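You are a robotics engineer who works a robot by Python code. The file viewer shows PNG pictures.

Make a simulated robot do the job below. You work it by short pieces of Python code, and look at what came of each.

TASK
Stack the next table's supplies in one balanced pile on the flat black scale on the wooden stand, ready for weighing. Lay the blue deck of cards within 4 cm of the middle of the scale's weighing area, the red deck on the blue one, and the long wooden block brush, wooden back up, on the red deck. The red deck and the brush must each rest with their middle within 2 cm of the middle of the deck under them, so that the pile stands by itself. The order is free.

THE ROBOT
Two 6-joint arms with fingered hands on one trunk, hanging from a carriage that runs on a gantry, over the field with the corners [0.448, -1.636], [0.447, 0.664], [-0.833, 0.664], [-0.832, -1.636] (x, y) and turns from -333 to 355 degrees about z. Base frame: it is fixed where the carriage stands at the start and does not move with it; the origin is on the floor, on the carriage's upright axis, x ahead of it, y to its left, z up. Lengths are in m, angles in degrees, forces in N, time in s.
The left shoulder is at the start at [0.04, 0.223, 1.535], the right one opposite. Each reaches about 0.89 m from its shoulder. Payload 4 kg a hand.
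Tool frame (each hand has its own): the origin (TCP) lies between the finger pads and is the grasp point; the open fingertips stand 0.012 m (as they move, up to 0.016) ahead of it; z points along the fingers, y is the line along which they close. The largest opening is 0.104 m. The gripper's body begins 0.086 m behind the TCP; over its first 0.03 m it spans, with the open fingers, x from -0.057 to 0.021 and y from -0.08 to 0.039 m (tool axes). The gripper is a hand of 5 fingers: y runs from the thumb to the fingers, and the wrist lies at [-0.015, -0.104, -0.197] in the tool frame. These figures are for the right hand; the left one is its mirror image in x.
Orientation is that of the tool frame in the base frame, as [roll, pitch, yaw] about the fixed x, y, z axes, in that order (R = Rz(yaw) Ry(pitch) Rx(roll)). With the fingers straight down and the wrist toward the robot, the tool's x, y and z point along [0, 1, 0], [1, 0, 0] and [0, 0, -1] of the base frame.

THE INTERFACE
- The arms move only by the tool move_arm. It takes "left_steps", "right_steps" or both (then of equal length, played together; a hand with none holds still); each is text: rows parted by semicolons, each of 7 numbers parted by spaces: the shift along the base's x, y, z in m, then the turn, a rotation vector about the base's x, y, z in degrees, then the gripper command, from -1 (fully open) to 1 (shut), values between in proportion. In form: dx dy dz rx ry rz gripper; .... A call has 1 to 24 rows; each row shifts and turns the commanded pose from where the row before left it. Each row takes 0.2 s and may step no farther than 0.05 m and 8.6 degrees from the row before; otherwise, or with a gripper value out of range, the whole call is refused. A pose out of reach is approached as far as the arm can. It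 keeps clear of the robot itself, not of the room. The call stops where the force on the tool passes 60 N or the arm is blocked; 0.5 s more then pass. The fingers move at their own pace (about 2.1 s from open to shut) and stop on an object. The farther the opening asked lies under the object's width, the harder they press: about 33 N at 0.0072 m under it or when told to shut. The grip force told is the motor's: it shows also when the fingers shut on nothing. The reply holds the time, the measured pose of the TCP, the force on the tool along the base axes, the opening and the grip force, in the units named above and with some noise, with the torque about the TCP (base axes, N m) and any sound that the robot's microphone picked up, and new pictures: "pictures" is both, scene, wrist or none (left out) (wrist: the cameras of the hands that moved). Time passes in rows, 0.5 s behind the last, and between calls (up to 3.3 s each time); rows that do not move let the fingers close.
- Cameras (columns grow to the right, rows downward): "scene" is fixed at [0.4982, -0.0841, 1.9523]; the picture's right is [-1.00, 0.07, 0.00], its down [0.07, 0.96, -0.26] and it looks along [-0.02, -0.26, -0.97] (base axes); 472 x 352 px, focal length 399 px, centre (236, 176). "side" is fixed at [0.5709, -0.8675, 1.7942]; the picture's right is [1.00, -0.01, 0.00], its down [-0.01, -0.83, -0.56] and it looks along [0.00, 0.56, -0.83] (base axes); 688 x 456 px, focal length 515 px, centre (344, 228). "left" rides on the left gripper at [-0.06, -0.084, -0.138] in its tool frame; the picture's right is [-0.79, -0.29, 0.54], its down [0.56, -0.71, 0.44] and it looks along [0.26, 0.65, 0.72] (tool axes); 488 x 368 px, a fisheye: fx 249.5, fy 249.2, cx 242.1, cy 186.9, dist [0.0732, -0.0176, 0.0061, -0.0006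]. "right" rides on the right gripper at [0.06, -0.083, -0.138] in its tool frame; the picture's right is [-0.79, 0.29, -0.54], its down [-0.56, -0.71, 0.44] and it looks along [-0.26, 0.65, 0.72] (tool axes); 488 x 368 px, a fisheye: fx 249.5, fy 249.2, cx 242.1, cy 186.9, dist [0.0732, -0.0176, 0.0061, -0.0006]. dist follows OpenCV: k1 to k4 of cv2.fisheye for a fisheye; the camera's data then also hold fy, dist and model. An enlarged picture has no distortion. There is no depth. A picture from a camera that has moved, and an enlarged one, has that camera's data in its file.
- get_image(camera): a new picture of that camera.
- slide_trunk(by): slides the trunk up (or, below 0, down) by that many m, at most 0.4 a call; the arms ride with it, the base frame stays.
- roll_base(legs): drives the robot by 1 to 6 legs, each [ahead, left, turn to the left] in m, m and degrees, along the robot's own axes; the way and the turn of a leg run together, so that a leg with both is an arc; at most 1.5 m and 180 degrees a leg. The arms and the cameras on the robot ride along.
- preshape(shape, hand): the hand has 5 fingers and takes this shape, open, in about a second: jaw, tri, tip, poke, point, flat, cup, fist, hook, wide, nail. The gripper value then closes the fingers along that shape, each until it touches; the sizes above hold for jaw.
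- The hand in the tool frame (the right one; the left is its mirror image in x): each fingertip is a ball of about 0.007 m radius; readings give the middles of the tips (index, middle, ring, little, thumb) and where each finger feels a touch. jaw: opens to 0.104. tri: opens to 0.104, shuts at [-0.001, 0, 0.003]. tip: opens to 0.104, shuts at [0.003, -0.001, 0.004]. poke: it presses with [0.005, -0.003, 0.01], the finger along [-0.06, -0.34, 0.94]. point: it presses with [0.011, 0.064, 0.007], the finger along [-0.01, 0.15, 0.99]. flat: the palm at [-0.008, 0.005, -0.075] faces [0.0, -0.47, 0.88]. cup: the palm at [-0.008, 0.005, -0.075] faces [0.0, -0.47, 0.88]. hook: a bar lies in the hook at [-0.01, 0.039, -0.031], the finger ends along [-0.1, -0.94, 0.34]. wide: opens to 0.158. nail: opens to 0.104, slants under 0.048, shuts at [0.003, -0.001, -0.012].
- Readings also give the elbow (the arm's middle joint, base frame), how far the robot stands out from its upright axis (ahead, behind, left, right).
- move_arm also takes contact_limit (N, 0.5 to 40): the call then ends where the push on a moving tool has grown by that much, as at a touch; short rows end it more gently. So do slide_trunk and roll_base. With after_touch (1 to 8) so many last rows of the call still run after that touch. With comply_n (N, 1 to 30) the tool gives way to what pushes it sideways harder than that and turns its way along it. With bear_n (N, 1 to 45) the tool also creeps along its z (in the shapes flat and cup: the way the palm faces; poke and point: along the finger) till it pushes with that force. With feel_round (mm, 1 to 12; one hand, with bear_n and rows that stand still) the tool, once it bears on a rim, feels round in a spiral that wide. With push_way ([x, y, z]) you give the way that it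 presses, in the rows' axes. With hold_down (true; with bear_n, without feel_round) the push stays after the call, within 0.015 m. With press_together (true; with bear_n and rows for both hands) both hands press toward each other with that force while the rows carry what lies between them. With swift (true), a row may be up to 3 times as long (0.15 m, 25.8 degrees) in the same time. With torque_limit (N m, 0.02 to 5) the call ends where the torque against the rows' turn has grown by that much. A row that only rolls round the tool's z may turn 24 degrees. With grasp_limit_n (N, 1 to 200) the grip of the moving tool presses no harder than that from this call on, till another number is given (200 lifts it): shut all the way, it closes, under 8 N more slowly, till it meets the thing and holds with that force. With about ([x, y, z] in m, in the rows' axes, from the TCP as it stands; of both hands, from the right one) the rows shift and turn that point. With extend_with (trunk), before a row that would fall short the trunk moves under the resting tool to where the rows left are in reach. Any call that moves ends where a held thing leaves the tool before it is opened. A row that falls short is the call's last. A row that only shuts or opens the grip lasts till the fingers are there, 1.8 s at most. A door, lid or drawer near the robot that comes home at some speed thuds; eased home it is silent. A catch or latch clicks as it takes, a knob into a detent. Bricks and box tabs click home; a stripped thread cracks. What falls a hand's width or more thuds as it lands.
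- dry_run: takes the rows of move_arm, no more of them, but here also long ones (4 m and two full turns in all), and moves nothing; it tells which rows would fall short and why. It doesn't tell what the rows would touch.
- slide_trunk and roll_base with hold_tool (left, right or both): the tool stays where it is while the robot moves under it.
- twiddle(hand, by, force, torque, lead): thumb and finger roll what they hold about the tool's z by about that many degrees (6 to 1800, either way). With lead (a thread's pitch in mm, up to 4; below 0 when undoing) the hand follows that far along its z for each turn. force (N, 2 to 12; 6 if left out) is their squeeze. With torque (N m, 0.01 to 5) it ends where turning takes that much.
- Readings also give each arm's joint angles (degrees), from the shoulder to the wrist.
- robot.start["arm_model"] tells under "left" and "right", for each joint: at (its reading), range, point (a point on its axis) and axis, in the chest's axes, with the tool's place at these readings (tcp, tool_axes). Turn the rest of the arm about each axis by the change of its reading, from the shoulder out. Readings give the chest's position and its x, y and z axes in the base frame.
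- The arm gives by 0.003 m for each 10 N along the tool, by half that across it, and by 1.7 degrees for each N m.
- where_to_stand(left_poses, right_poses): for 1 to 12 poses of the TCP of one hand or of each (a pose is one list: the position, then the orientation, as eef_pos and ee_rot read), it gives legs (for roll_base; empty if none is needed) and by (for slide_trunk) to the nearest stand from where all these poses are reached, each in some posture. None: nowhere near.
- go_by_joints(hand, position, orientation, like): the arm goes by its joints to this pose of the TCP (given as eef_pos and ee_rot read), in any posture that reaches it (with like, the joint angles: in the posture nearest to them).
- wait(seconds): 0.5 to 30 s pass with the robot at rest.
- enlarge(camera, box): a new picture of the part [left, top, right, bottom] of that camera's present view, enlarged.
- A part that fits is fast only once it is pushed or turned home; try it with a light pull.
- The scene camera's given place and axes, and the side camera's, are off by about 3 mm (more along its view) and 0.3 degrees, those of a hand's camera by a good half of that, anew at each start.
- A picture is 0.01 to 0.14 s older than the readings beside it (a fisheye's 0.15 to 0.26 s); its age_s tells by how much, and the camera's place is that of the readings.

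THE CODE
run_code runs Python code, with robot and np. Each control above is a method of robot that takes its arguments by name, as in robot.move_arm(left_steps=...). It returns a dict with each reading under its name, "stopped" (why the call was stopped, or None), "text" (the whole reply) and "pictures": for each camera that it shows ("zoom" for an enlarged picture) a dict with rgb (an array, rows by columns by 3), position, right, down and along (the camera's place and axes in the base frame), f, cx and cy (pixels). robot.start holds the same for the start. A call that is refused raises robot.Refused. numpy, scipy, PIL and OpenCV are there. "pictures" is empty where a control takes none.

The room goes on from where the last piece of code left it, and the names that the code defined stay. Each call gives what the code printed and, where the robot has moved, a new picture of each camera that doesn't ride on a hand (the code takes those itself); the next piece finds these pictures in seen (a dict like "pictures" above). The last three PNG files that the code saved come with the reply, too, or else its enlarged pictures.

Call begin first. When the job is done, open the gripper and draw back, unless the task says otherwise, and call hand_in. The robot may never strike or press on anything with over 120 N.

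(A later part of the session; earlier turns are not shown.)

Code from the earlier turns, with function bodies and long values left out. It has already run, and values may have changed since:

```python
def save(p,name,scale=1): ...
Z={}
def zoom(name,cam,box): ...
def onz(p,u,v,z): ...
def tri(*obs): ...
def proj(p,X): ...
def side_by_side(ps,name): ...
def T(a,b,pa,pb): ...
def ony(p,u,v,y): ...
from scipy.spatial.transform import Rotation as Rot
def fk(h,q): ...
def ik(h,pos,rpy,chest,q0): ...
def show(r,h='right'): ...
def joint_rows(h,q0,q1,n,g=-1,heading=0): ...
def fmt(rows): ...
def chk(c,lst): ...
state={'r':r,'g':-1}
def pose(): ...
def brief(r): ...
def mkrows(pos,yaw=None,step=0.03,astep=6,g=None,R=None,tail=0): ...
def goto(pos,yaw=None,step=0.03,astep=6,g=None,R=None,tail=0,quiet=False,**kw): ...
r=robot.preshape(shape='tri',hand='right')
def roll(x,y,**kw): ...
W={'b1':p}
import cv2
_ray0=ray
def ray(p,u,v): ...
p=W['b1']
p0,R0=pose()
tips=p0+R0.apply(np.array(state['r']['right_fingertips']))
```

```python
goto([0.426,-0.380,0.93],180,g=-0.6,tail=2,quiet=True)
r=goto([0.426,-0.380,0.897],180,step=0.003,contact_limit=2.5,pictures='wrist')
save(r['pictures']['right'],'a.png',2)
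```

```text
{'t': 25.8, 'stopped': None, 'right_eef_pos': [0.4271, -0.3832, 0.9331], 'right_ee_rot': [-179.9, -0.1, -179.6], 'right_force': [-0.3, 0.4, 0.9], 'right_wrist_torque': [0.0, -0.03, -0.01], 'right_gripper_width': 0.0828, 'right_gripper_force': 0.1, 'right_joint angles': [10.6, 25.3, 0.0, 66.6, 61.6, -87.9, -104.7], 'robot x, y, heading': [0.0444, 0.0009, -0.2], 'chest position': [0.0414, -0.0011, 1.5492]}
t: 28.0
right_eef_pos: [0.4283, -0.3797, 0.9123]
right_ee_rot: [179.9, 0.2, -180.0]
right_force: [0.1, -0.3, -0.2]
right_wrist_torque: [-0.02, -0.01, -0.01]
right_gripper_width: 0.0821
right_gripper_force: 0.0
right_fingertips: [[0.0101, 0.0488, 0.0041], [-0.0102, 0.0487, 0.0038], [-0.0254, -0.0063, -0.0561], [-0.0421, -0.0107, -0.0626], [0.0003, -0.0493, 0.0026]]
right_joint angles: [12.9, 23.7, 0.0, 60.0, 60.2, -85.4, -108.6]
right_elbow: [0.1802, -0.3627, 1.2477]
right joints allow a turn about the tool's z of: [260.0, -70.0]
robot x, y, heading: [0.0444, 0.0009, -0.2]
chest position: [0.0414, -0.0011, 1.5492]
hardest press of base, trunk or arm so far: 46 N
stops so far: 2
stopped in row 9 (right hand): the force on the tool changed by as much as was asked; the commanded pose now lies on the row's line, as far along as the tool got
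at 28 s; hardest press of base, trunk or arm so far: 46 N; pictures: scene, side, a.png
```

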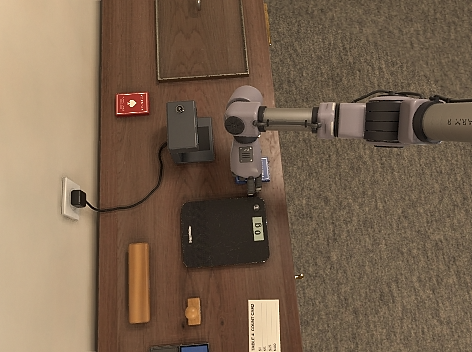

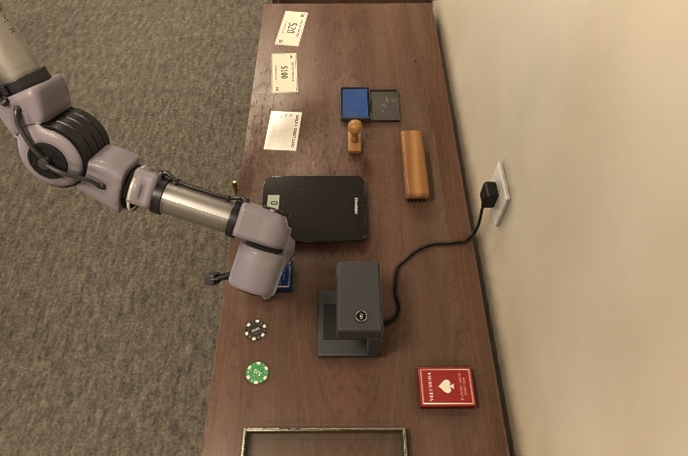

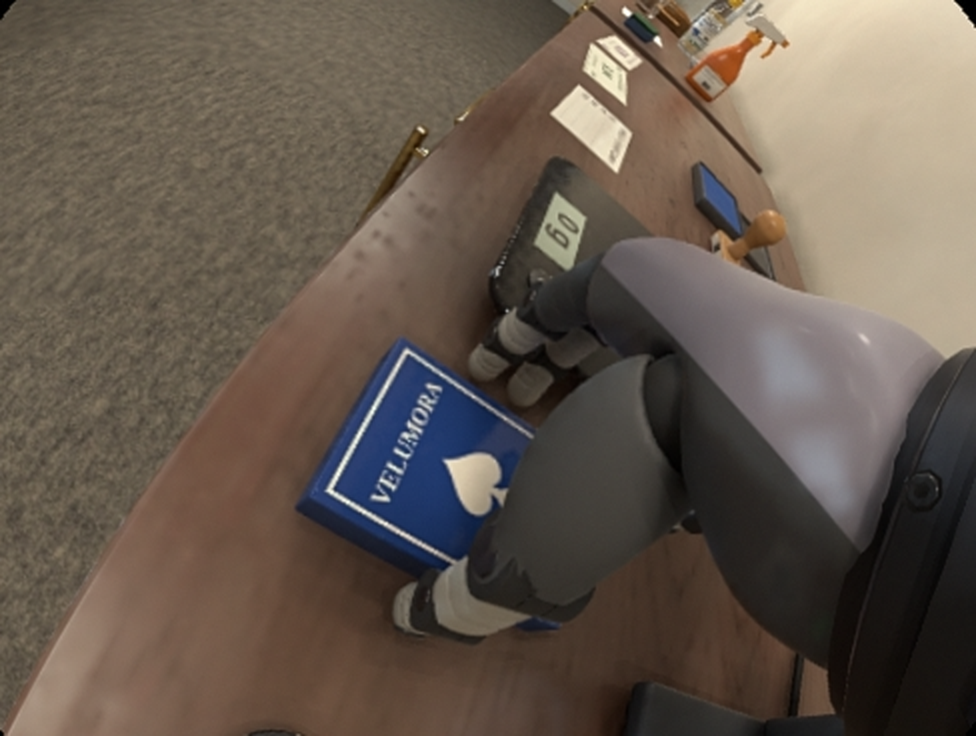

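```python
p=r['pictures']['right']; W['b2']=p
def h(u,v): return u/2-.25,v/2-.25
print(tri((W['b1'],*h(334,407)),(p,*h(403,339))),tri((W['b1'],*h(252,539)),(p,*h(298,507))))
for z in (0.904,0.907): print([onz(p,*h(u,v),z) for u,v in [(403,339),(298,507)]])
r=robot.wait(seconds=0.5); brief(r)
print(r.keys())
```

```text
(array([ 0.3797, -0.3582,  0.9237]), [0.001708338937037278, 0.0017083389370371898]) (array([ 0.3789, -0.4197,  0.9107]), [0.0018754693421590256, 0.0018754693421591455])
[array([ 0.3836, -0.3421,  0.904 ]), array([ 0.3812, -0.4185,  0.904 ])]
[array([ 0.3833, -0.3447,  0.907 ]), array([ 0.3809, -0.4194,  0.907 ])]
t: 28.5
right_eef_pos: [0.4271, -0.3799, 0.9127]
right_ee_rot: [179.9, 0.2, -180.0]
right_force: [0.4, -0.8, 0.6]
right_mean force: [0.35, 0.26, -0.06]
right_wrist_torque: [0.01, 0.01, 0.02]
right_gripper_width: 0.082
right_gripper_force: 0.1
right_fingertips: [[0.0101, 0.0488, 0.0041], [-0.0102, 0.0487, 0.0038], [-0.0254, -0.0063, -0.0561], [-0.0421, -0.0107, -0.0626], [0.0003, -0.0493, 0.0026]]
right_joint angles: [12.7, 23.8, 0.0, 60.2, 60.3, -85.4, -108.6]
right_elbow: [0.1778, -0.362, 1.252]
robot x, y, heading: [0.0444, 0.0009, -0.2]
chest position: [0.0414, -0.0011, 1.5492]
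hardest press of base, trunk or arm so far: 46 N
stops so far: 2
dict_keys(['stopped', 'text', 't', 'left_eef_pos', 'left_ee_rot', 'left_force', 'left_mean force', 'left_wrist_torque', 'left_gripper_width', 'left_gripper_force', 'left_shape', 'left_fingertips', 'left_joint angles', 'left_elbow', 'right_eef_pos', 'right_ee_rot', 'right_force', 'right_mean force', 'right_wrist_torque', 'right_gripper_width', 'right_gripper_force', 'right_shape', 'right_fingertips', 'right_joint angles', 'right_elbow', 'trunk travel left (down, up)', 'robot x, y, heading', 'stands out', 'chest position', 'chest axes', 'hardest press of base, trunk or arm so far', 'stops so far', 'pictures'])
at 29 s; hardest press of base, trunk or arm so far: 46 N; pictures: scene, side
```

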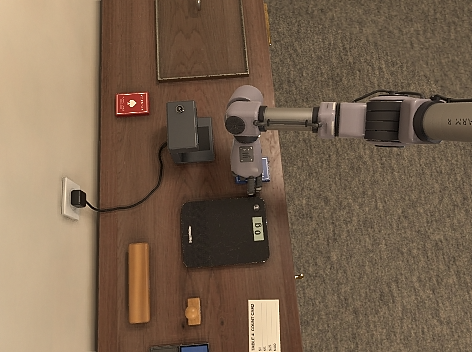

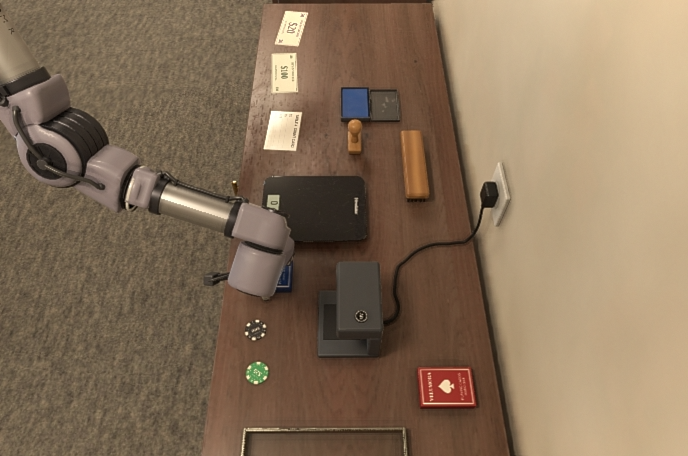

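```python
zoom('bw','right',[130,150,310,330]); save(Z['bw'],'a.png',2)
print({k:v for k,v in Z['bw'].items() if k!='rgb'})
p0,R0=pose()
tips=p0+R0.apply(np.array(state['r']['right_fingertips']))
print([2*proj(Z['bw'],t) for t in tips])
```

```text
{'position': array([ 0.3654, -0.4646,  1.0511]), 'right': array([0.7874, 0.2865, 0.5457]), 'down': array([ 0.5588, -0.7055, -0.4358]), 'along': array([ 0.2601,  0.6481, -0.7157]), 'f': 587.6, 'cx': 308.4, 'cy': 92.8, 'age_s': 0.167}
[array([623.527 , 166.5807]), array([715.1586, 230.9646]), array([1025.6619,  444.7569]), array([1176.5294,  538.4573]), array([461.4384, 780.5605])]
at 29 s; hardest press of base, trunk or arm so far: 46 N; pictures: a.png
```

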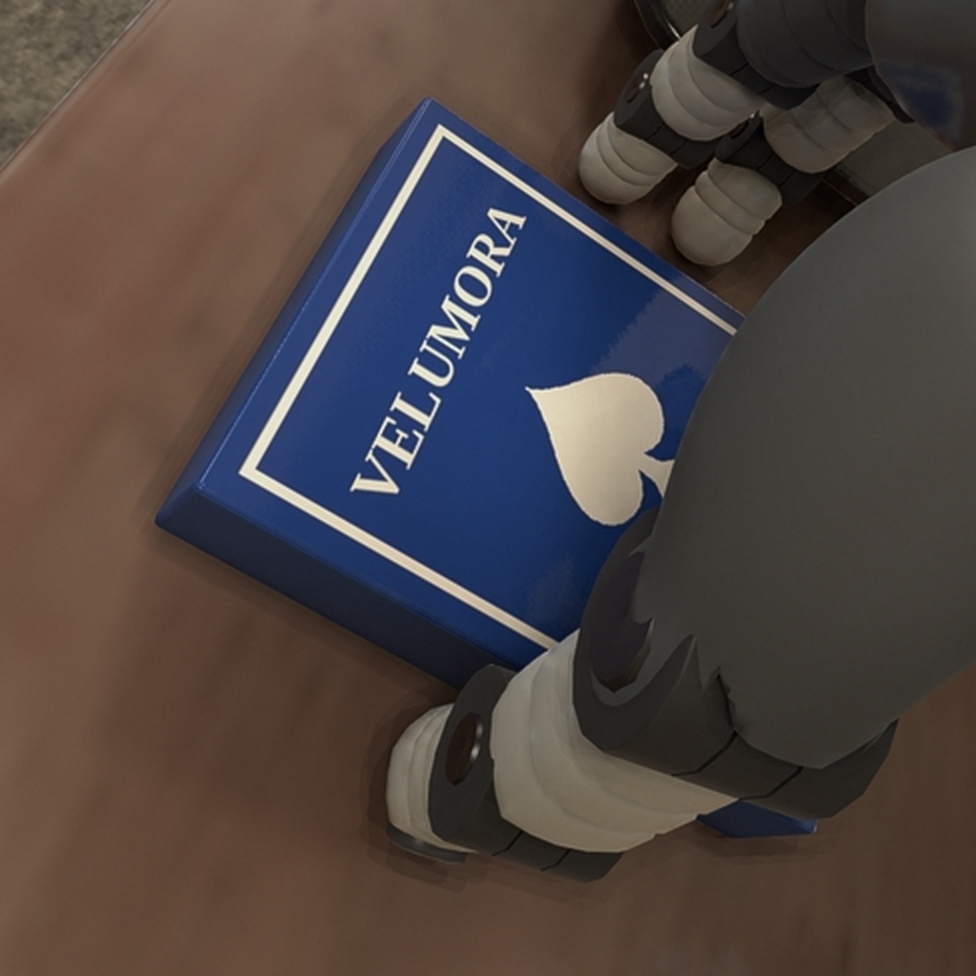

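```python
p=Z['bw']
for z in (0.904,0.908,0.912,0.916,0.92):
    a=onz(p,*h(428,97),z);b=onz(p,*h(198,487),z); bot=ony(p,*h(156,523),b[1]); e=ony(p,*h(817,830),b[1])
    print(z,a,b,np.linalg.norm(a-b).round(4),bot,e)
print(tri((p,*h(428,97)),(Z['bd'],205,126)),tri((p,*h(428,97)),(Z['bs'],1028-688,235)))
print(tri((p,*h(198,487)),(Z['bd'],186,302)),tri((p,*h(198,487)),(Z['bs'],1015-688,99)))
```

```text
0.904 [ 0.3828 -0.3395  0.904 ] [ 0.383 -0.412  0.904] 0.0726 [ 0.3829 -0.412   0.8848] [ 0.484  -0.412   0.9051]
0.908 [ 0.3823 -0.3429  0.908 ] [ 0.3825 -0.4135  0.908 ] 0.0706 [ 0.3825 -0.4135  0.8893] [ 0.4808 -0.4135  0.909 ]
0.912 [ 0.3818 -0.3463  0.912 ] [ 0.382  -0.4149  0.912 ] 0.0686 [ 0.382  -0.4149  0.8938] [ 0.4776 -0.4149  0.913 ]
0.916 [ 0.3813 -0.3497  0.916 ] [ 0.3816 -0.4163  0.916 ] 0.0666 [ 0.3815 -0.4163  0.8983] [ 0.4744 -0.4163  0.917 ]
0.92 [ 0.3809 -0.3531  0.92  ] [ 0.3811 -0.4177  0.92  ] 0.0647 [ 0.381  -0.4177  0.9029] [ 0.4711 -0.4177  0.921 ]
(array([ 0.3813, -0.3511,  0.9174]), [0.00022659742660030606, 0.00022659742660033124]) (array([ 0.3848, -0.3441,  0.9087]), [0.0026623818850879267, 0.002662381885087799])
(array([ 0.3816, -0.4163,  0.9173]), [0.0004764071126886368, 0.0004764071126887171]) (array([ 0.3848, -0.4119,  0.9021]), [0.0017036780650730083, 0.0017036780650729847])
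at 29 s; hardest press of base, trunk or arm so far: 46 N; pictures: none, as the robot has not moved
```

```python
goto([0.4275,-0.3837,0.9148],180,step=0.003,tail=1,quiet=True)
r=robot.move_arm(right_steps='0 0 0 0 0 0 1; 0 0 0 0 0 0 1; 0 0 0 0 0 0 1; 0 0 0 0 0 0 1',grasp_limit_n=12,pictures='wrist'); state['g']=1; brief(r)
zoom('bw2','right',[130,150,310,330]); save(Z['bw2'],'a.png',2)
```

```text
{'t': 29.3, 'stopped': None, 'right_eef_pos': [0.4253, -0.3848, 0.9149], 'right_ee_rot': [-180.0, 0.2, -180.0], 'right_force': [0.6, 1.0, -0.1], 'right_wrist_torque': [0.05, -0.02, -0.01], 'right_gripper_width': 0.082, 'right_gripper_force': 0.1, 'right_joint angles': [12.6, 24.3, 0.0, 60.7, 60.7, -85.8, -108.3], 'robot x, y, heading': [0.0444, 0.0009, -0.2], 'chest position': [0.0414, -0.0012, 1.5492]}
t: 31.2
right_eef_pos: [0.4252, -0.3844, 0.9148]
right_ee_rot: [-180.0, 0.2, -180.0]
right_force: [0.4, 0.1, -0.3]
right_mean force: [-0.05, -0.14, 0.12]
right_wrist_torque: [-0.03, 0.01, -0.02]
right_gripper_width: 0.061
right_gripper_force: 11.8
right_fingertips: [[0.0089, 0.0369, 0.0038], [-0.0101, 0.0377, 0.0043], [-0.0264, -0.0065, -0.0606], [-0.0423, -0.0103, -0.0657], [0.0011, -0.0384, 0.0031]]
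right_touch: [[0.0091, 0.0323, 0.004], [-0.0101, 0.0321, 0.0032], -, -, [-0.0003, -0.0342, 0.0033]]
right_joint angles: [12.5, 24.3, 0.0, 60.7, 60.7, -85.8, -108.3]
right_elbow: [0.1794, -0.3658, 1.2484]
right joints allow a turn about the tool's z of: [260.0, -70.0]
robot x, y, heading: [0.0444, 0.0009, -0.2]
chest position: [0.0413, -0.001, 1.5492]
hardest press of base, trunk or arm so far: 46 N
stops so far: 2
at 31 s; hardest press of base, trunk or arm so far: 46 N; pictures: scene, side, a.png
```

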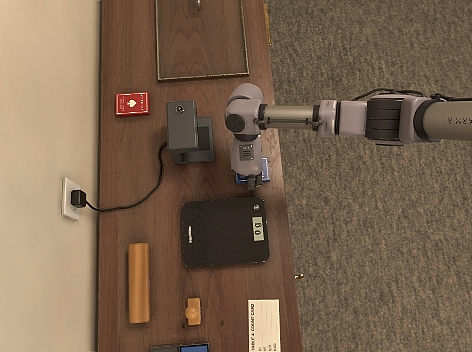

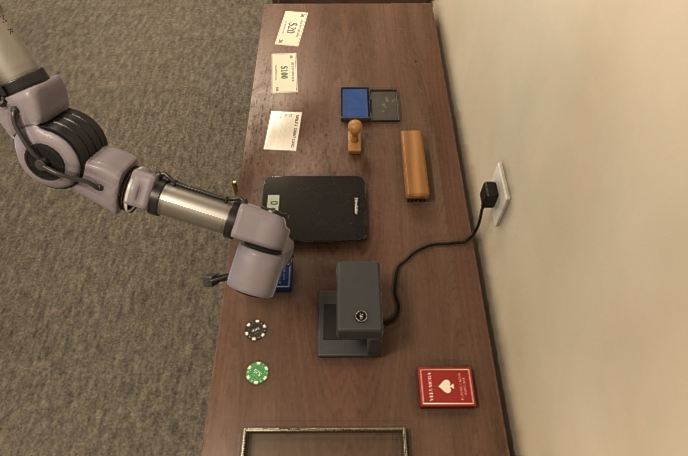

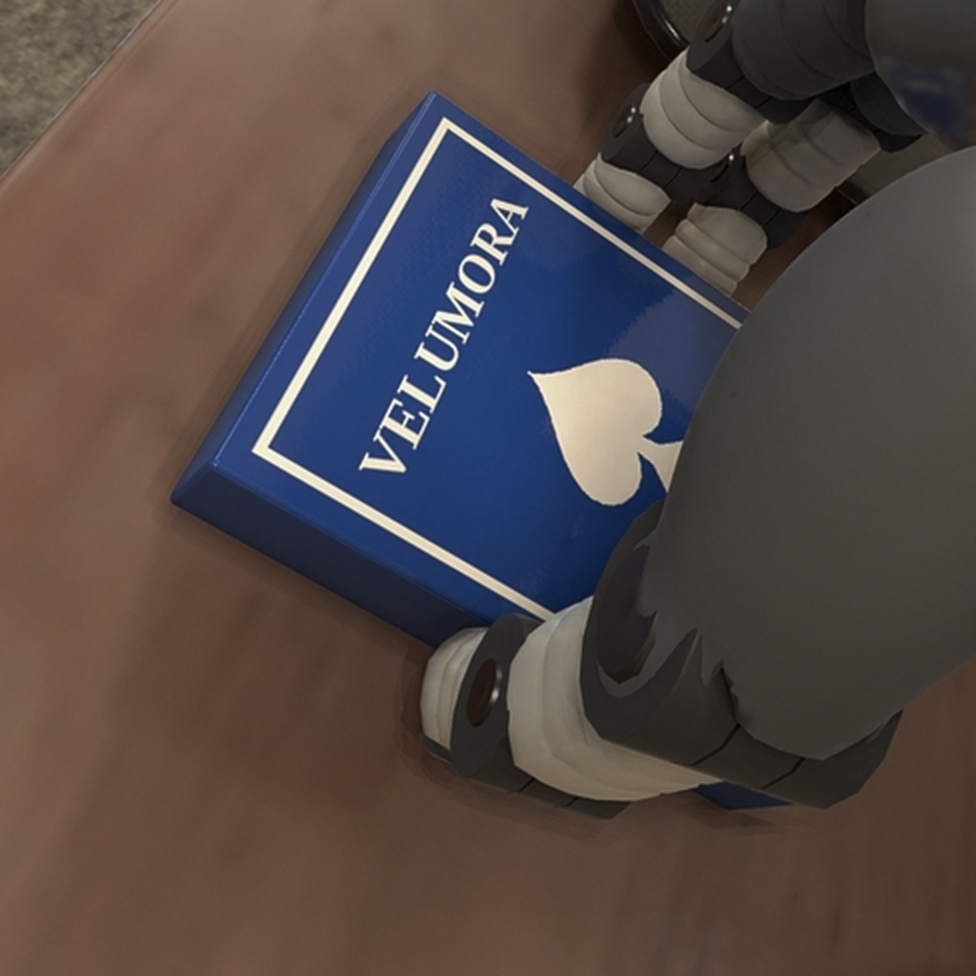

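```python
p0,_=pose()
goto(p0+[0,0,0.02],step=0.005,quiet=True)
goto(p0+[0,0,0.075],step=0.015,tail=3)
zoom('bw3','right',[130,150,310,330]); side_by_side([Z['bw2'],Z['bw3']],'a.png')
print('scale (side cam)',[onz(Z['sd'],*uv,0.919) for uv in [(112,73),(570,72),(582,366),(85,366)]])
print('display',[onz(Z['sd'],*uv,0.919) for uv in [(130,160),(182,160),(175,265),(121,265),(142,308)]])
print('red',np.mean([onz(Z['rd'],*uv,0.9175) for uv in [(170,105),(485,103),(519,334),(189,336)]],0))
print('brush',[onz(Z['brd'],*uv,0.932) for uv in [(308,91),(393,91),(426,374),(328,374)]])
```

```text
{'t': 32.6, 'stopped': None, 'right_eef_pos': [0.4272, -0.3849, 0.9338], 'right_ee_rot': [179.9, 0.2, -180.0], 'right_force': [-0.6, -0.4, -0.5], 'right_wrist_torque': [0.01, -0.02, 0.0], 'right_gripper_width': 0.0613, 'right_gripper_force': 11.9, 'right_joint angles': [10.5, 25.8, 0.0, 66.7, 62.2, -87.6, -104.6], 'robot x, y, heading': [0.0444, 0.0009, -0.2], 'chest position': [0.0414, -0.0011, 1.5492]}
t: 34.1
right_eef_pos: [0.4212, -0.3824, 0.9909]
right_ee_rot: [-180.0, 0.2, -180.0]
right_force: [-0.8, -0.5, -1.0]
right_mean force: [-0.11, -0.27, -0.86]
right_wrist_torque: [-0.05, 0.03, -0.03]
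right_gripper_width: 0.0613
right_gripper_force: 11.8
right_fingertips: [[0.0089, 0.0369, 0.0038], [-0.0101, 0.0377, 0.0043], [-0.0269, -0.0042, -0.065], [-0.0423, -0.0074, -0.0697], [0.0011, -0.0384, 0.0031]]
right_touch: [[0.0088, 0.0319, 0.004], [-0.0104, 0.0317, 0.0035], -, -, [0.0, -0.0336, 0.0027]]
right_joint angles: [4.9, 30.7, 0.0, 82.9, 67.6, -91.3, -93.9]
right_elbow: [0.1351, -0.4, 1.2587]
right joints allow a turn about the tool's z of: [240.0, -40.0]
robot x, y, heading: [0.0444, 0.0009, -0.2]
chest position: [0.0413, -0.0011, 1.5492]
hardest press of base, trunk or arm so far: 46 N
stops so far: 2
scale (side cam) [array([ 0.4012, -0.1416,  0.919 ]), array([ 0.6217, -0.1426,  0.919 ]), array([ 0.6219, -0.3104,  0.919 ]), array([ 0.4024, -0.3087,  0.919 ])]
display [array([ 0.4138, -0.1944,  0.919 ]), array([ 0.4381, -0.1945,  0.919 ]), array([ 0.4387, -0.2546,  0.919 ]), array([ 0.4141, -0.2544,  0.919 ]), array([ 0.4254, -0.2781,  0.919 ])]
red [ 0.747  -0.6044  0.9175]
brush [array([ 0.7106, -0.0204,  0.932 ]), array([ 0.7558, -0.0207,  0.932 ]), array([ 0.7545, -0.2097,  0.932 ]), array([ 0.707 , -0.2093,  0.932 ])]
at 34 s; hardest press of base, trunk or arm so far: 46 N; pictures: scene, side, a.png
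```

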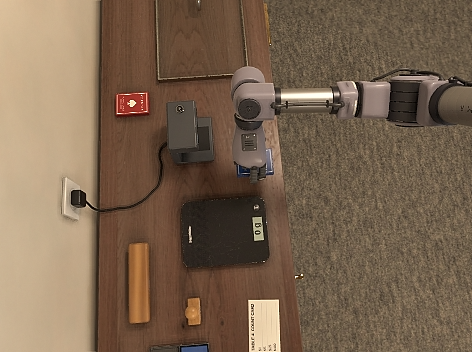

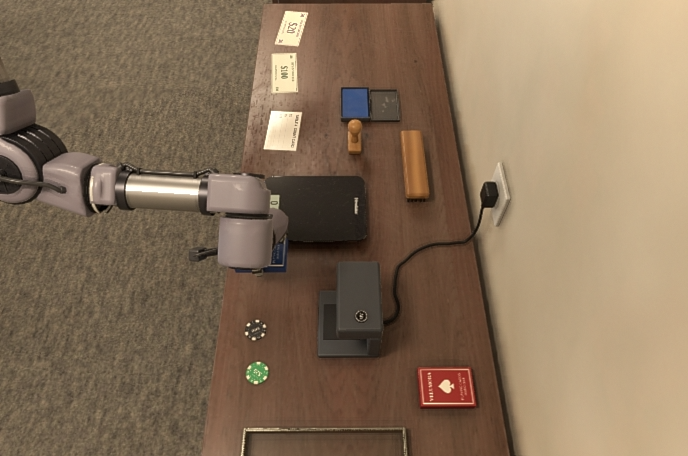

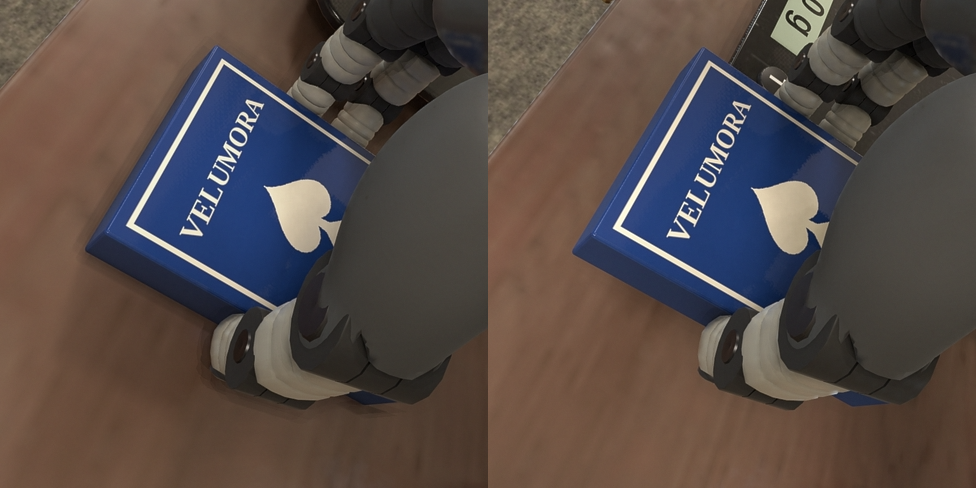

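```python
roll(0.08,0.13)
goto([0.50,-0.225,0.985],90,astep=5,quiet=True)
goto([0.527,-0.2232,0.955],90,step=0.015,tail=3)
zoom('bw4','right',[90,110,370,368]); save(Z['bw4'],'a.png',2)
zoom('t1','side',[230,140,400,260]);zoom('t2','scene',[160,170,300,280]); side_by_side([Z['t1'],Z['t2']],'b.png')
```

```text
{'t': 35.7, 'stopped': None, 'right_eef_pos': [0.4588, -0.2547, 0.9905], 'right_ee_rot': [179.9, 0.2, -180.0], 'right_force': [-0.3, 0.3, -0.4], 'right_wrist_torque': [-0.01, -0.01, 0.01], 'right_gripper_width': 0.0609, 'right_gripper_force': 12.1, 'right_joint angles': [4.9, 30.8, 0.0, 82.9, 67.6, -91.3, -93.9], 'robot x, y, heading': [0.0731, 0.1253, 0.1], 'chest position': [0.0773, 0.1278, 1.55]}
{'t': 39.9, 'stopped': None, 'right_eef_pos': [0.5012, -0.2244, 0.9852], 'right_ee_rot': [-179.9, -0.3, 90.1], 'right_force': [-0.8, -0.3, -1.6], 'right_wrist_torque': [-0.01, 0.0, -0.02], 'right_gripper_width': 0.0598, 'right_gripper_force': 12.2, 'right_joint angles': [-10.3, 14.4, 0.0, 99.5, 12.9, -52.0, 2.4], 'robot x, y, heading': [0.0732, 0.1258, 0.1], 'chest position': [0.0774, 0.1281, 1.55]}
t: 41.3
right_eef_pos: [0.5256, -0.2211, 0.9572]
right_ee_rot: [-179.8, 0.2, 89.7]
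right_force: [-0.8, -0.7, -1.1]
right_mean force: [0.22, 0.04, -1.12]
right_wrist_torque: [-0.01, -0.01, -0.02]
right_gripper_width: 0.0604
right_gripper_force: 11.7
right_fingertips: [[0.0089, 0.0369, 0.0038], [-0.0101, 0.0377, 0.0043], [-0.0272, -0.0036, -0.0649], [-0.0435, -0.0078, -0.0705], [-0.0008, -0.0391, 0.0032]]
right_touch: [[0.0087, 0.0325, 0.0039], [-0.0096, 0.0319, 0.0044], -, -, [-0.0003, -0.0338, 0.0027]]
right_joint angles: [-4.8, 11.5, 0.0, 89.6, 11.3, -47.8, 0.0]
right_elbow: [0.1161, -0.1627, 1.2121]
right joints allow a turn about the tool's z of: [170.0, -140.0]
robot x, y, heading: [0.0732, 0.1258, 0.1]
chest position: [0.0774, 0.1283, 1.55]
hardest press of base, trunk or arm so far: 46 N
stops so far: 2
at 41 s; hardest press of base, trunk or arm so far: 46 N; pictures: scene, side, a.png, b.png
```

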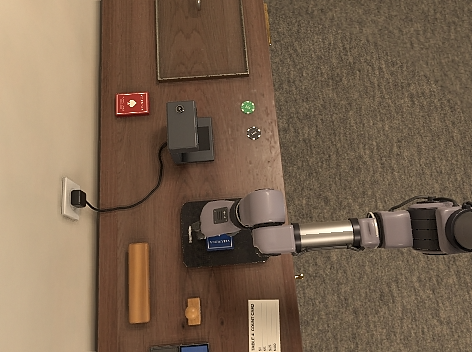

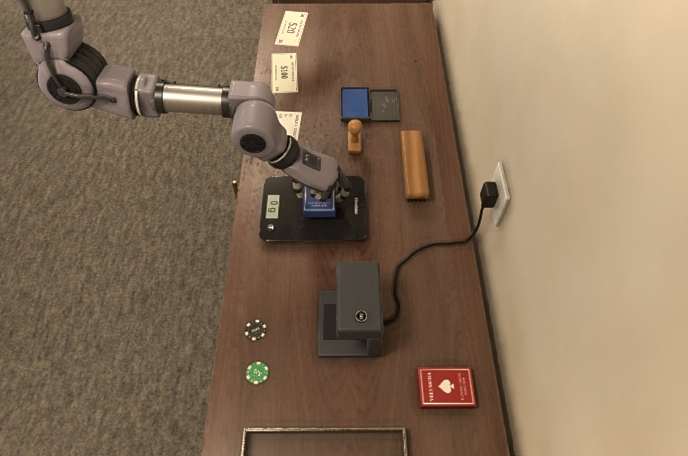

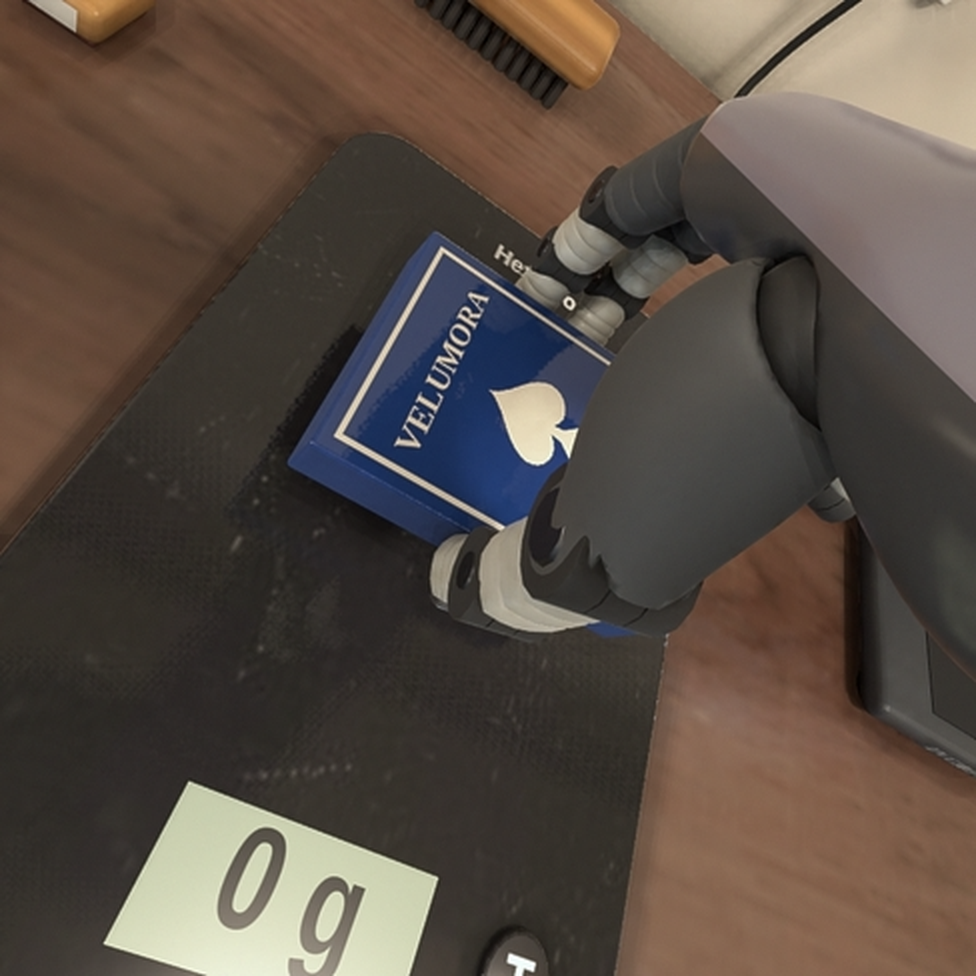

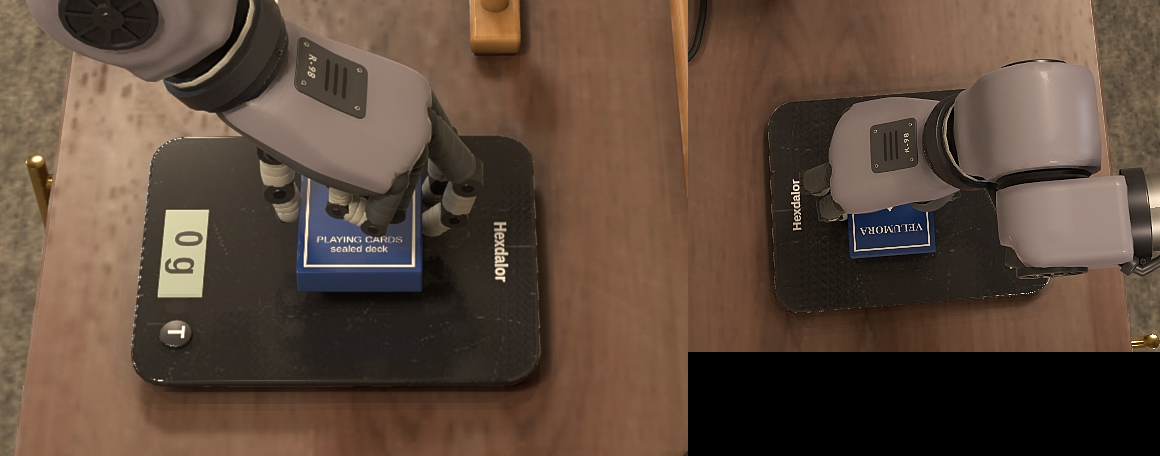

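```python
print(tri((Z['bw4'],*h(189,782)),(Z['sd'],182,160)),tri((Z['bw4'],*h(437,877)),(Z['sd'],175,265)))
r=goto([0.527,-0.2232,0.927],90,step=0.002,contact_limit=2.5)
r=robot.wait(seconds=0.5); brief(r)
zoom('bw5','right',[90,110,370,368]); save(Z['bw5'],'a.png',2)
```

```text
(array([ 0.4378, -0.1949,  0.9195]), [0.00037315708258689635, 0.0003731570825868285]) (array([ 0.4381, -0.2546,  0.919 ]), [0.0005798447219537625, 0.0005798447219537913])
t: 44.5
right_eef_pos: [0.5283, -0.2229, 0.932]
right_ee_rot: [-180.0, 0.2, 90.2]
right_force: [-0.7, 0.4, 1.9]
right_wrist_torque: [0.02, -0.06, -0.01]
right_gripper_width: 0.0604
right_gripper_force: 12.2
right_fingertips: [[0.0089, 0.0357, 0.0042], [-0.0101, 0.0357, 0.0039], [-0.0272, -0.0036, -0.0649], [-0.0435, -0.0078, -0.0705], [0.0004, -0.0393, 0.0031]]
right_touch: [[0.0094, 0.032, 0.0046], [-0.0099, 0.0317, 0.0036], -, -, [-0.0001, -0.0338, 0.0029]]
right_joint angles: [-3.6, 11.1, 0.0, 84.1, 12.3, -43.7, -2.3]
right_elbow: [0.1239, -0.1633, 1.2122]
right joints allow a turn about the tool's z of: [150.0, -110.0]
robot x, y, heading: [0.0732, 0.1258, 0.1]
chest position: [0.0774, 0.1282, 1.55]
hardest press of base, trunk or arm so far: 46 N
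stops so far: 2
stopped in row 14 (right hand): the force on the tool changed by as much as was asked; the commanded pose now lies on the row's line, as far along as the tool got
t: 45.0
right_eef_pos: [0.5283, -0.2229, 0.932]
right_ee_rot: [-180.0, 0.2, 90.2]
right_force: [0.2, 0.9, 0.8]
right_mean force: [-0.18, 0.08, 0.67]
right_wrist_torque: [0.04, -0.03, 0.02]
right_gripper_width: 0.0604
right_gripper_force: 11.9
right_fingertips: [[0.0089, 0.0357, 0.0042], [-0.0101, 0.0357, 0.0039], [-0.0272, -0.0036, -0.0649], [-0.0435, -0.0078, -0.0705], [0.0004, -0.0393, 0.0031]]
right_touch: [[0.0092, 0.0323, 0.0042], [-0.0104, 0.0319, 0.0043], -, -, [-0.0002, -0.0335, 0.0027]]
right_joint angles: [-3.6, 11.1, 0.0, 84.1, 12.3, -43.7, -2.3]
right_elbow: [0.1239, -0.1633, 1.2122]
robot x, y, heading: [0.0732, 0.1258, 0.1]
chest position: [0.0774, 0.1282, 1.55]
hardest press of base, trunk or arm so far: 46 N
stops so far: 2
at 45 s; hardest press of base, trunk or arm so far: 46 N; pictures: scene, side, a.png
```

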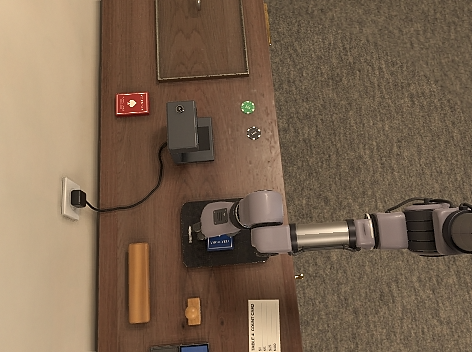

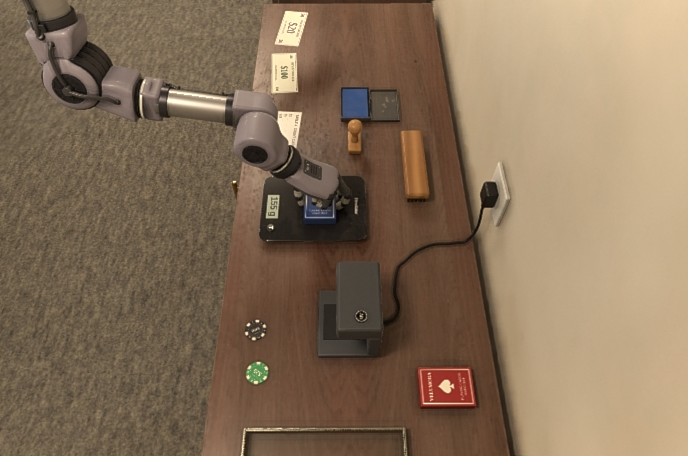

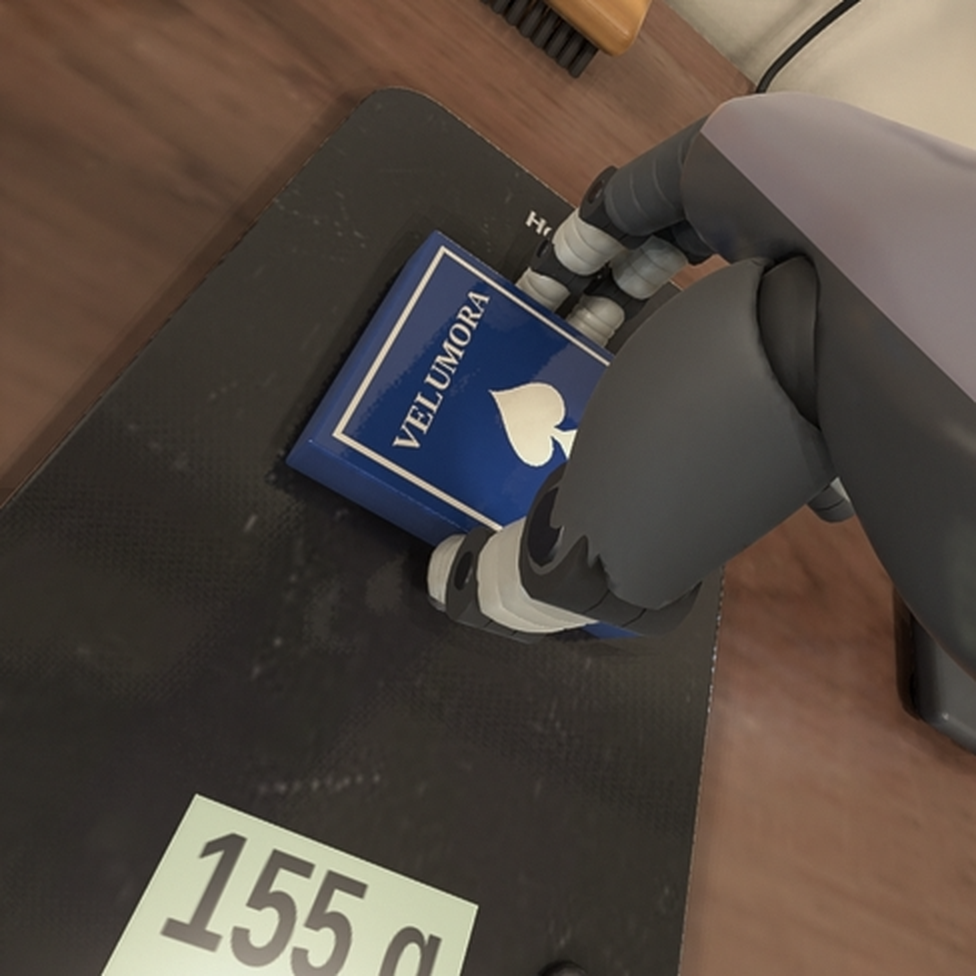

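```python
def grip(g,n=3,**kw):
    r=robot.move_arm(right_steps='; '.join(['0 0 0 0 0 0 %g'%g]*n),**kw); state['g']=g; brief(r); return r
r=grip(-0.7,3)
assert r['right_gripper_width']>0.078
p0,_=pose()
goto(p0+[0,0,0.03],step=0.008,quiet=True)
goto([0.50,-0.223,1.08],90,quiet=True,tail=1)
zoom('bw6','right',[90,110,370,368]); save(Z['bw6'],'a.png',2)
zoom('t1','side',[240,160,390,260]);zoom('t2','scene',[160,184,290,282]); side_by_side([Z['t1'],Z['t2']],'b.png')
```

```text
t: 46.9
right_eef_pos: [0.5282, -0.2229, 0.9318]
right_ee_rot: [-179.9, 0.2, 90.2]
right_force: [0.7, 0.9, -0.1]
right_mean force: [-0.13, -0.09, 0.26]
right_wrist_torque: [0.01, 0.01, -0.01]
right_gripper_width: 0.089
right_gripper_force: 0.0
right_fingertips: [[0.0086, 0.0514, 0.0042], [-0.0098, 0.0502, 0.0043], [-0.0265, -0.0074, -0.0552], [-0.0417, -0.0093, -0.0622], [0.0001, -0.0522, 0.0031]]
right_joint angles: [-3.6, 11.1, 0.0, 84.1, 12.3, -43.7, -2.2]
right_elbow: [0.1239, -0.1633, 1.2122]
right joints allow a turn about the tool's z of: [150.0, -110.0]
robot x, y, heading: [0.0732, 0.1258, 0.1]
chest position: [0.0774, 0.1282, 1.55]
hardest press of base, trunk or arm so far: 46 N
stops so far: 2
{'t': 48.0, 'stopped': None, 'right_eef_pos': [0.5263, -0.2228, 0.9625], 'right_ee_rot': [-179.9, 0.2, 90.2], 'right_force': [-0.3, 0.6, 0.2], 'right_wrist_torque': [-0.01, 0.0, -0.01], 'right_gripper_width': 0.089, 'right_gripper_force': 0.1, 'right_joint angles': [-5.1, 12.1, 0.0, 91.0, 11.9, -48.9, -0.3], 'robot x, y, heading': [0.0732, 0.1258, 0.1], 'chest position': [0.0774, 0.1282, 1.55]}
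{'t': 49.6, 'stopped': None, 'right_eef_pos': [0.4989, -0.2235, 1.0792], 'right_ee_rot': [179.7, 0.1, 90.1], 'right_force': [1.1, -0.2, -0.1], 'right_wrist_torque': [-0.01, 0.01, 0.0], 'right_gripper_width': 0.0891, 'right_gripper_force': 0.0, 'right_joint angles': [-11.3, 19.8, 0.0, 116.2, 14.3, -66.5, 9.0], 'robot x, y, heading': [0.0791, 0.128, -0.3], 'chest position': [0.0774, 0.1283, 1.55]}
at 50 s; hardest press of base, trunk or arm so far: 46 N; pictures: scene, side, a.png, b.png
```

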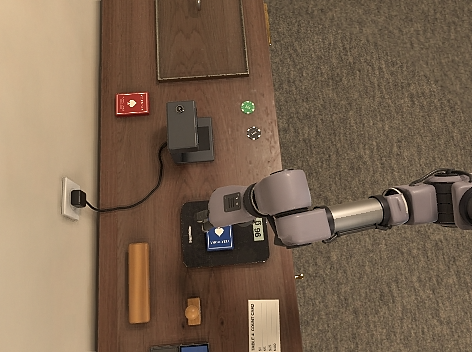

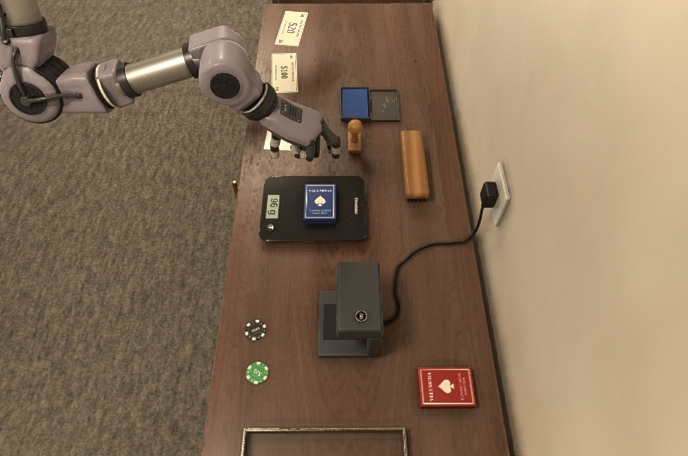

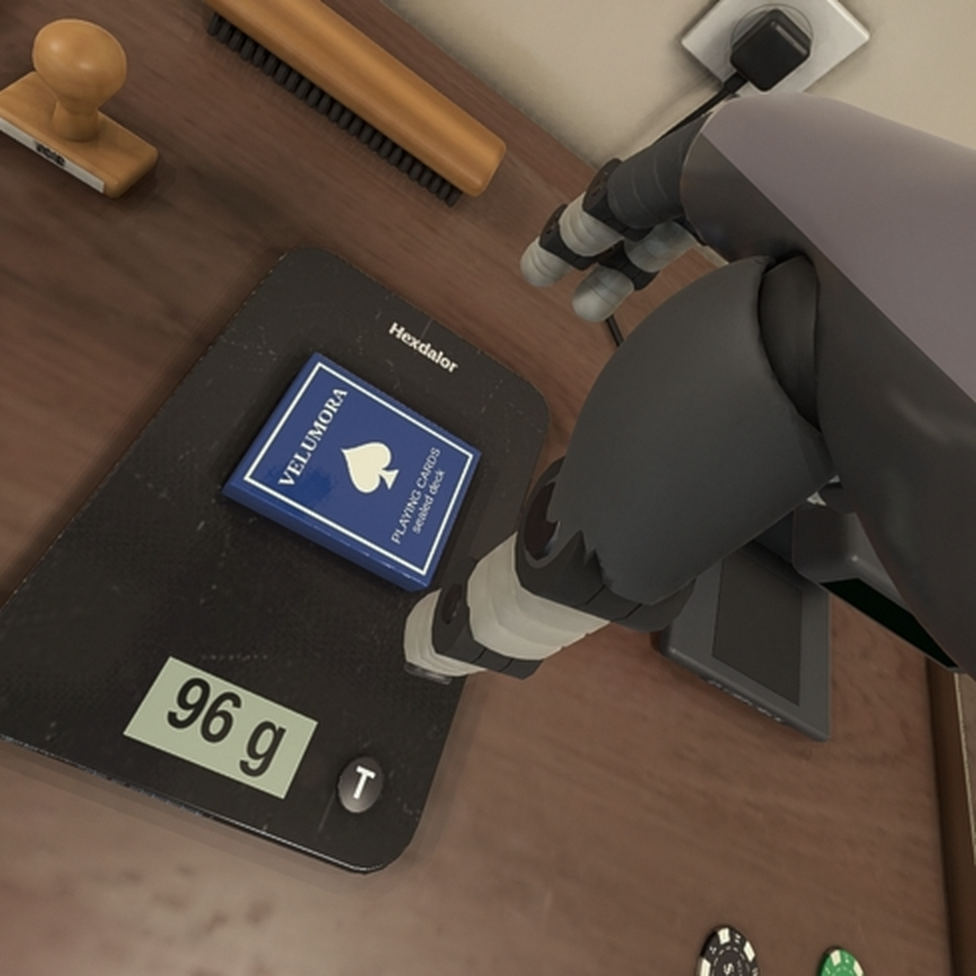

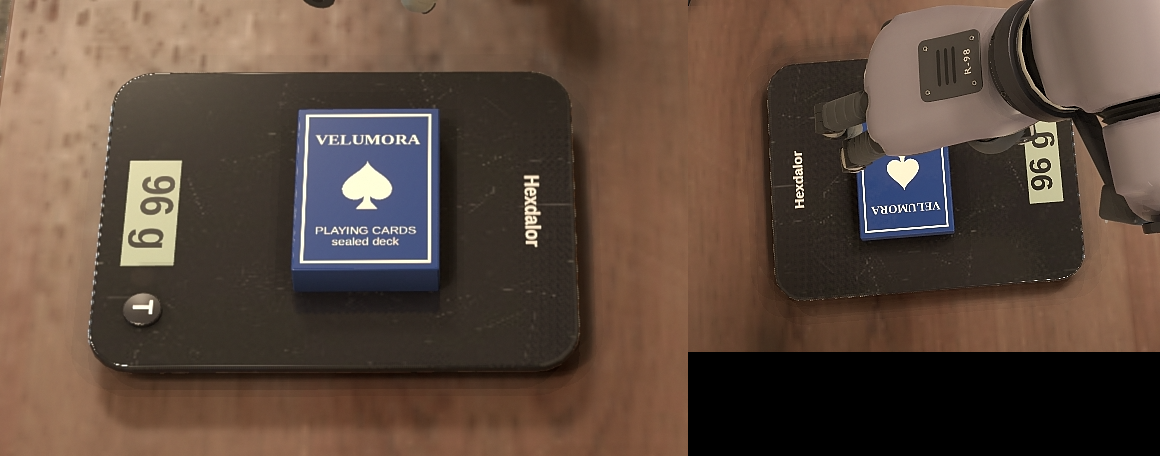

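```python
cs=[tri((Z['bw6'],*h(*a)),(Z['t1'],*b)) for a,b in [((318,352),(438,109)),((481,453),(439,267)),((425,586),(292,268)),((233,482),(299,110))]]
for c in cs: print(c)
BLUE=np.mean([c[0] for c in cs],0); print('blue',BLUE)
print(robot.where_to_stand(right_poses=[[0.747,-0.6044,0.912,180,0,180],[0.747,-0.6044,1.08,180,0,180]])['text'])
goto([0.50,-0.225,1.09],180,quiet=True)
zoom('t3','side',[220,340,520,456]);zoom('t4','scene',[100,0,280,130]); side_by_side([Z['t3'],Z['t4']],'b.png')
```

```text
(array([ 0.5589, -0.1777,  0.9356]), [0.0007301058120133426, 0.000730105812013109])
(array([ 0.5589, -0.2682,  0.9356]), [2.5886998855616246e-05, 2.588699885533946e-05])
(array([ 0.4937, -0.2674,  0.9346]), [0.00036308488527685633, 0.00036308488527683487])
(array([ 0.494 , -0.1777,  0.9352]), [0.0005955302932787448, 0.0005955302932785912])
blue [ 0.5264 -0.2227  0.9352]
legs: [[0.3, -0.3, 0.0]]
by: -0.2
{'t': 53.0, 'stopped': None, 'right_eef_pos': [0.5033, -0.2246, 1.0903], 'right_ee_rot': [-179.9, 0.1, 179.9], 'right_force': [0.1, 0.3, 0.1], 'right_wrist_torque': [-0.01, 0.0, -0.02], 'right_gripper_width': 0.0891, 'right_gripper_force': 0.0, 'right_joint angles': [10.6, 31.8, 0.0, 95.3, 69.9, -100.3, -78.7], 'robot x, y, heading': [0.0791, 0.1279, -0.3], 'chest position': [0.0773, 0.1283, 1.55]}
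at 53 s; hardest press of base, trunk or arm so far: 46 N; pictures: scene, side, b.png
```

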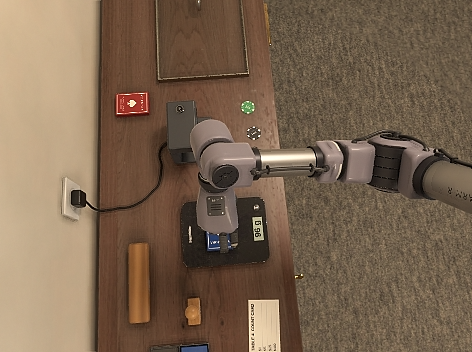

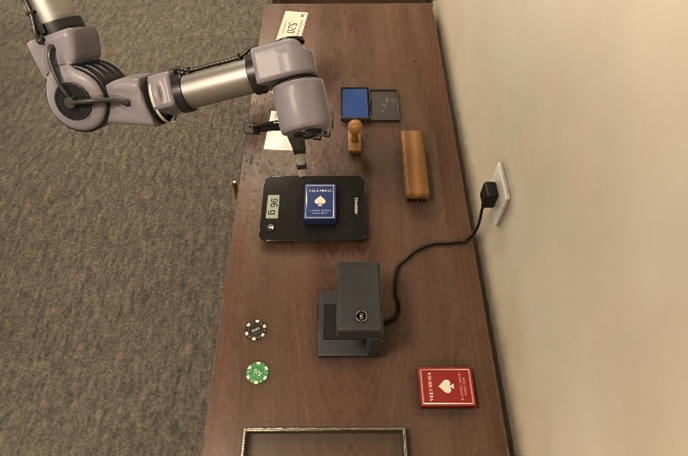

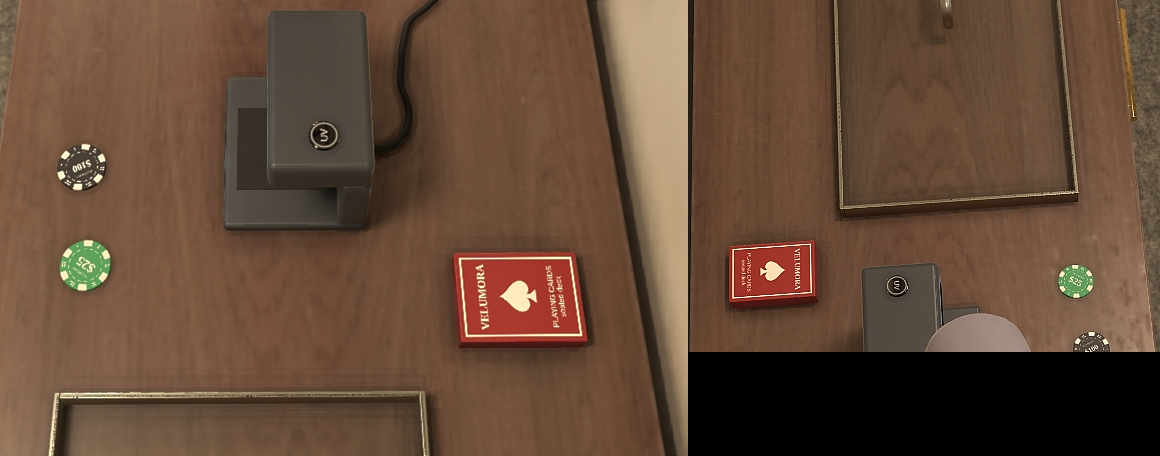

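```python
roll(0.28,-0.25)
goto([0.747,-0.6044,1.08],180,quiet=True)
goto([0.747,-0.6044,0.97],180,step=0.02,tail=3)
zoom('rw','right',[90,130,330,368]); save(Z['rw'],'a.png',2)
```

```text
{'t': 55.8, 'stopped': None, 'right_eef_pos': [0.7099, -0.6133, 1.0902], 'right_ee_rot': [-179.7, 0.2, -179.7], 'right_force': [-0.1, -0.7, -0.2], 'right_wrist_torque': [0.0, 0.0, 0.0], 'right_gripper_width': 0.0891, 'right_gripper_force': 0.0, 'right_joint angles': [10.6, 31.9, 0.0, 95.4, 70.0, -100.3, -78.6], 'robot x, y, heading': [0.2818, -0.2679, 0.3], 'chest position': [0.2805, -0.2651, 1.5501]}
{'t': 56.6, 'stopped': None, 'right_eef_pos': [0.7466, -0.6073, 1.0789], 'right_ee_rot': [179.8, -0.2, 180.0], 'right_force': [-1.0, -1.0, 0.2], 'right_wrist_torque': [0.02, 0.0, 0.03], 'right_gripper_width': 0.0891, 'right_gripper_force': 0.1, 'right_joint angles': [18.4, 26.0, 0.0, 85.0, 63.5, -102.4, -83.0], 'robot x, y, heading': [0.282, -0.2683, 0.3], 'chest position': [0.2806, -0.2656, 1.5501]}
t: 58.4
right_eef_pos: [0.7438, -0.6009, 0.972]
right_ee_rot: [179.9, 0.1, 180.0]
right_force: [0.1, -0.5, 0.5]
right_mean force: [0.12, -0.06, -0.08]
right_wrist_torque: [0.06, 0.01, -0.01]
right_gripper_width: 0.0891
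right_gripper_force: 0.0
right_fingertips: [[0.0086, 0.0514, 0.0042], [-0.0098, 0.0502, 0.0043], [-0.0265, -0.0074, -0.0552], [-0.0417, -0.0093, -0.0622], [0.0001, -0.0522, 0.0031]]
right_joint angles: [21.4, 19.3, 0.0, 62.7, 54.6, -91.6, -99.4]
right_elbow: [0.4687, -0.6033, 1.2601]
right joints allow a turn about the tool's z of: [260.0, -50.0]
robot x, y, heading: [0.282, -0.2683, 0.3]
chest position: [0.2806, -0.2656, 1.5501]
hardest press of base, trunk or arm so far: 46 N
stops so far: 2
at 58 s; hardest press of base, trunk or arm so far: 46 N; pictures: scene, side, a.png
```

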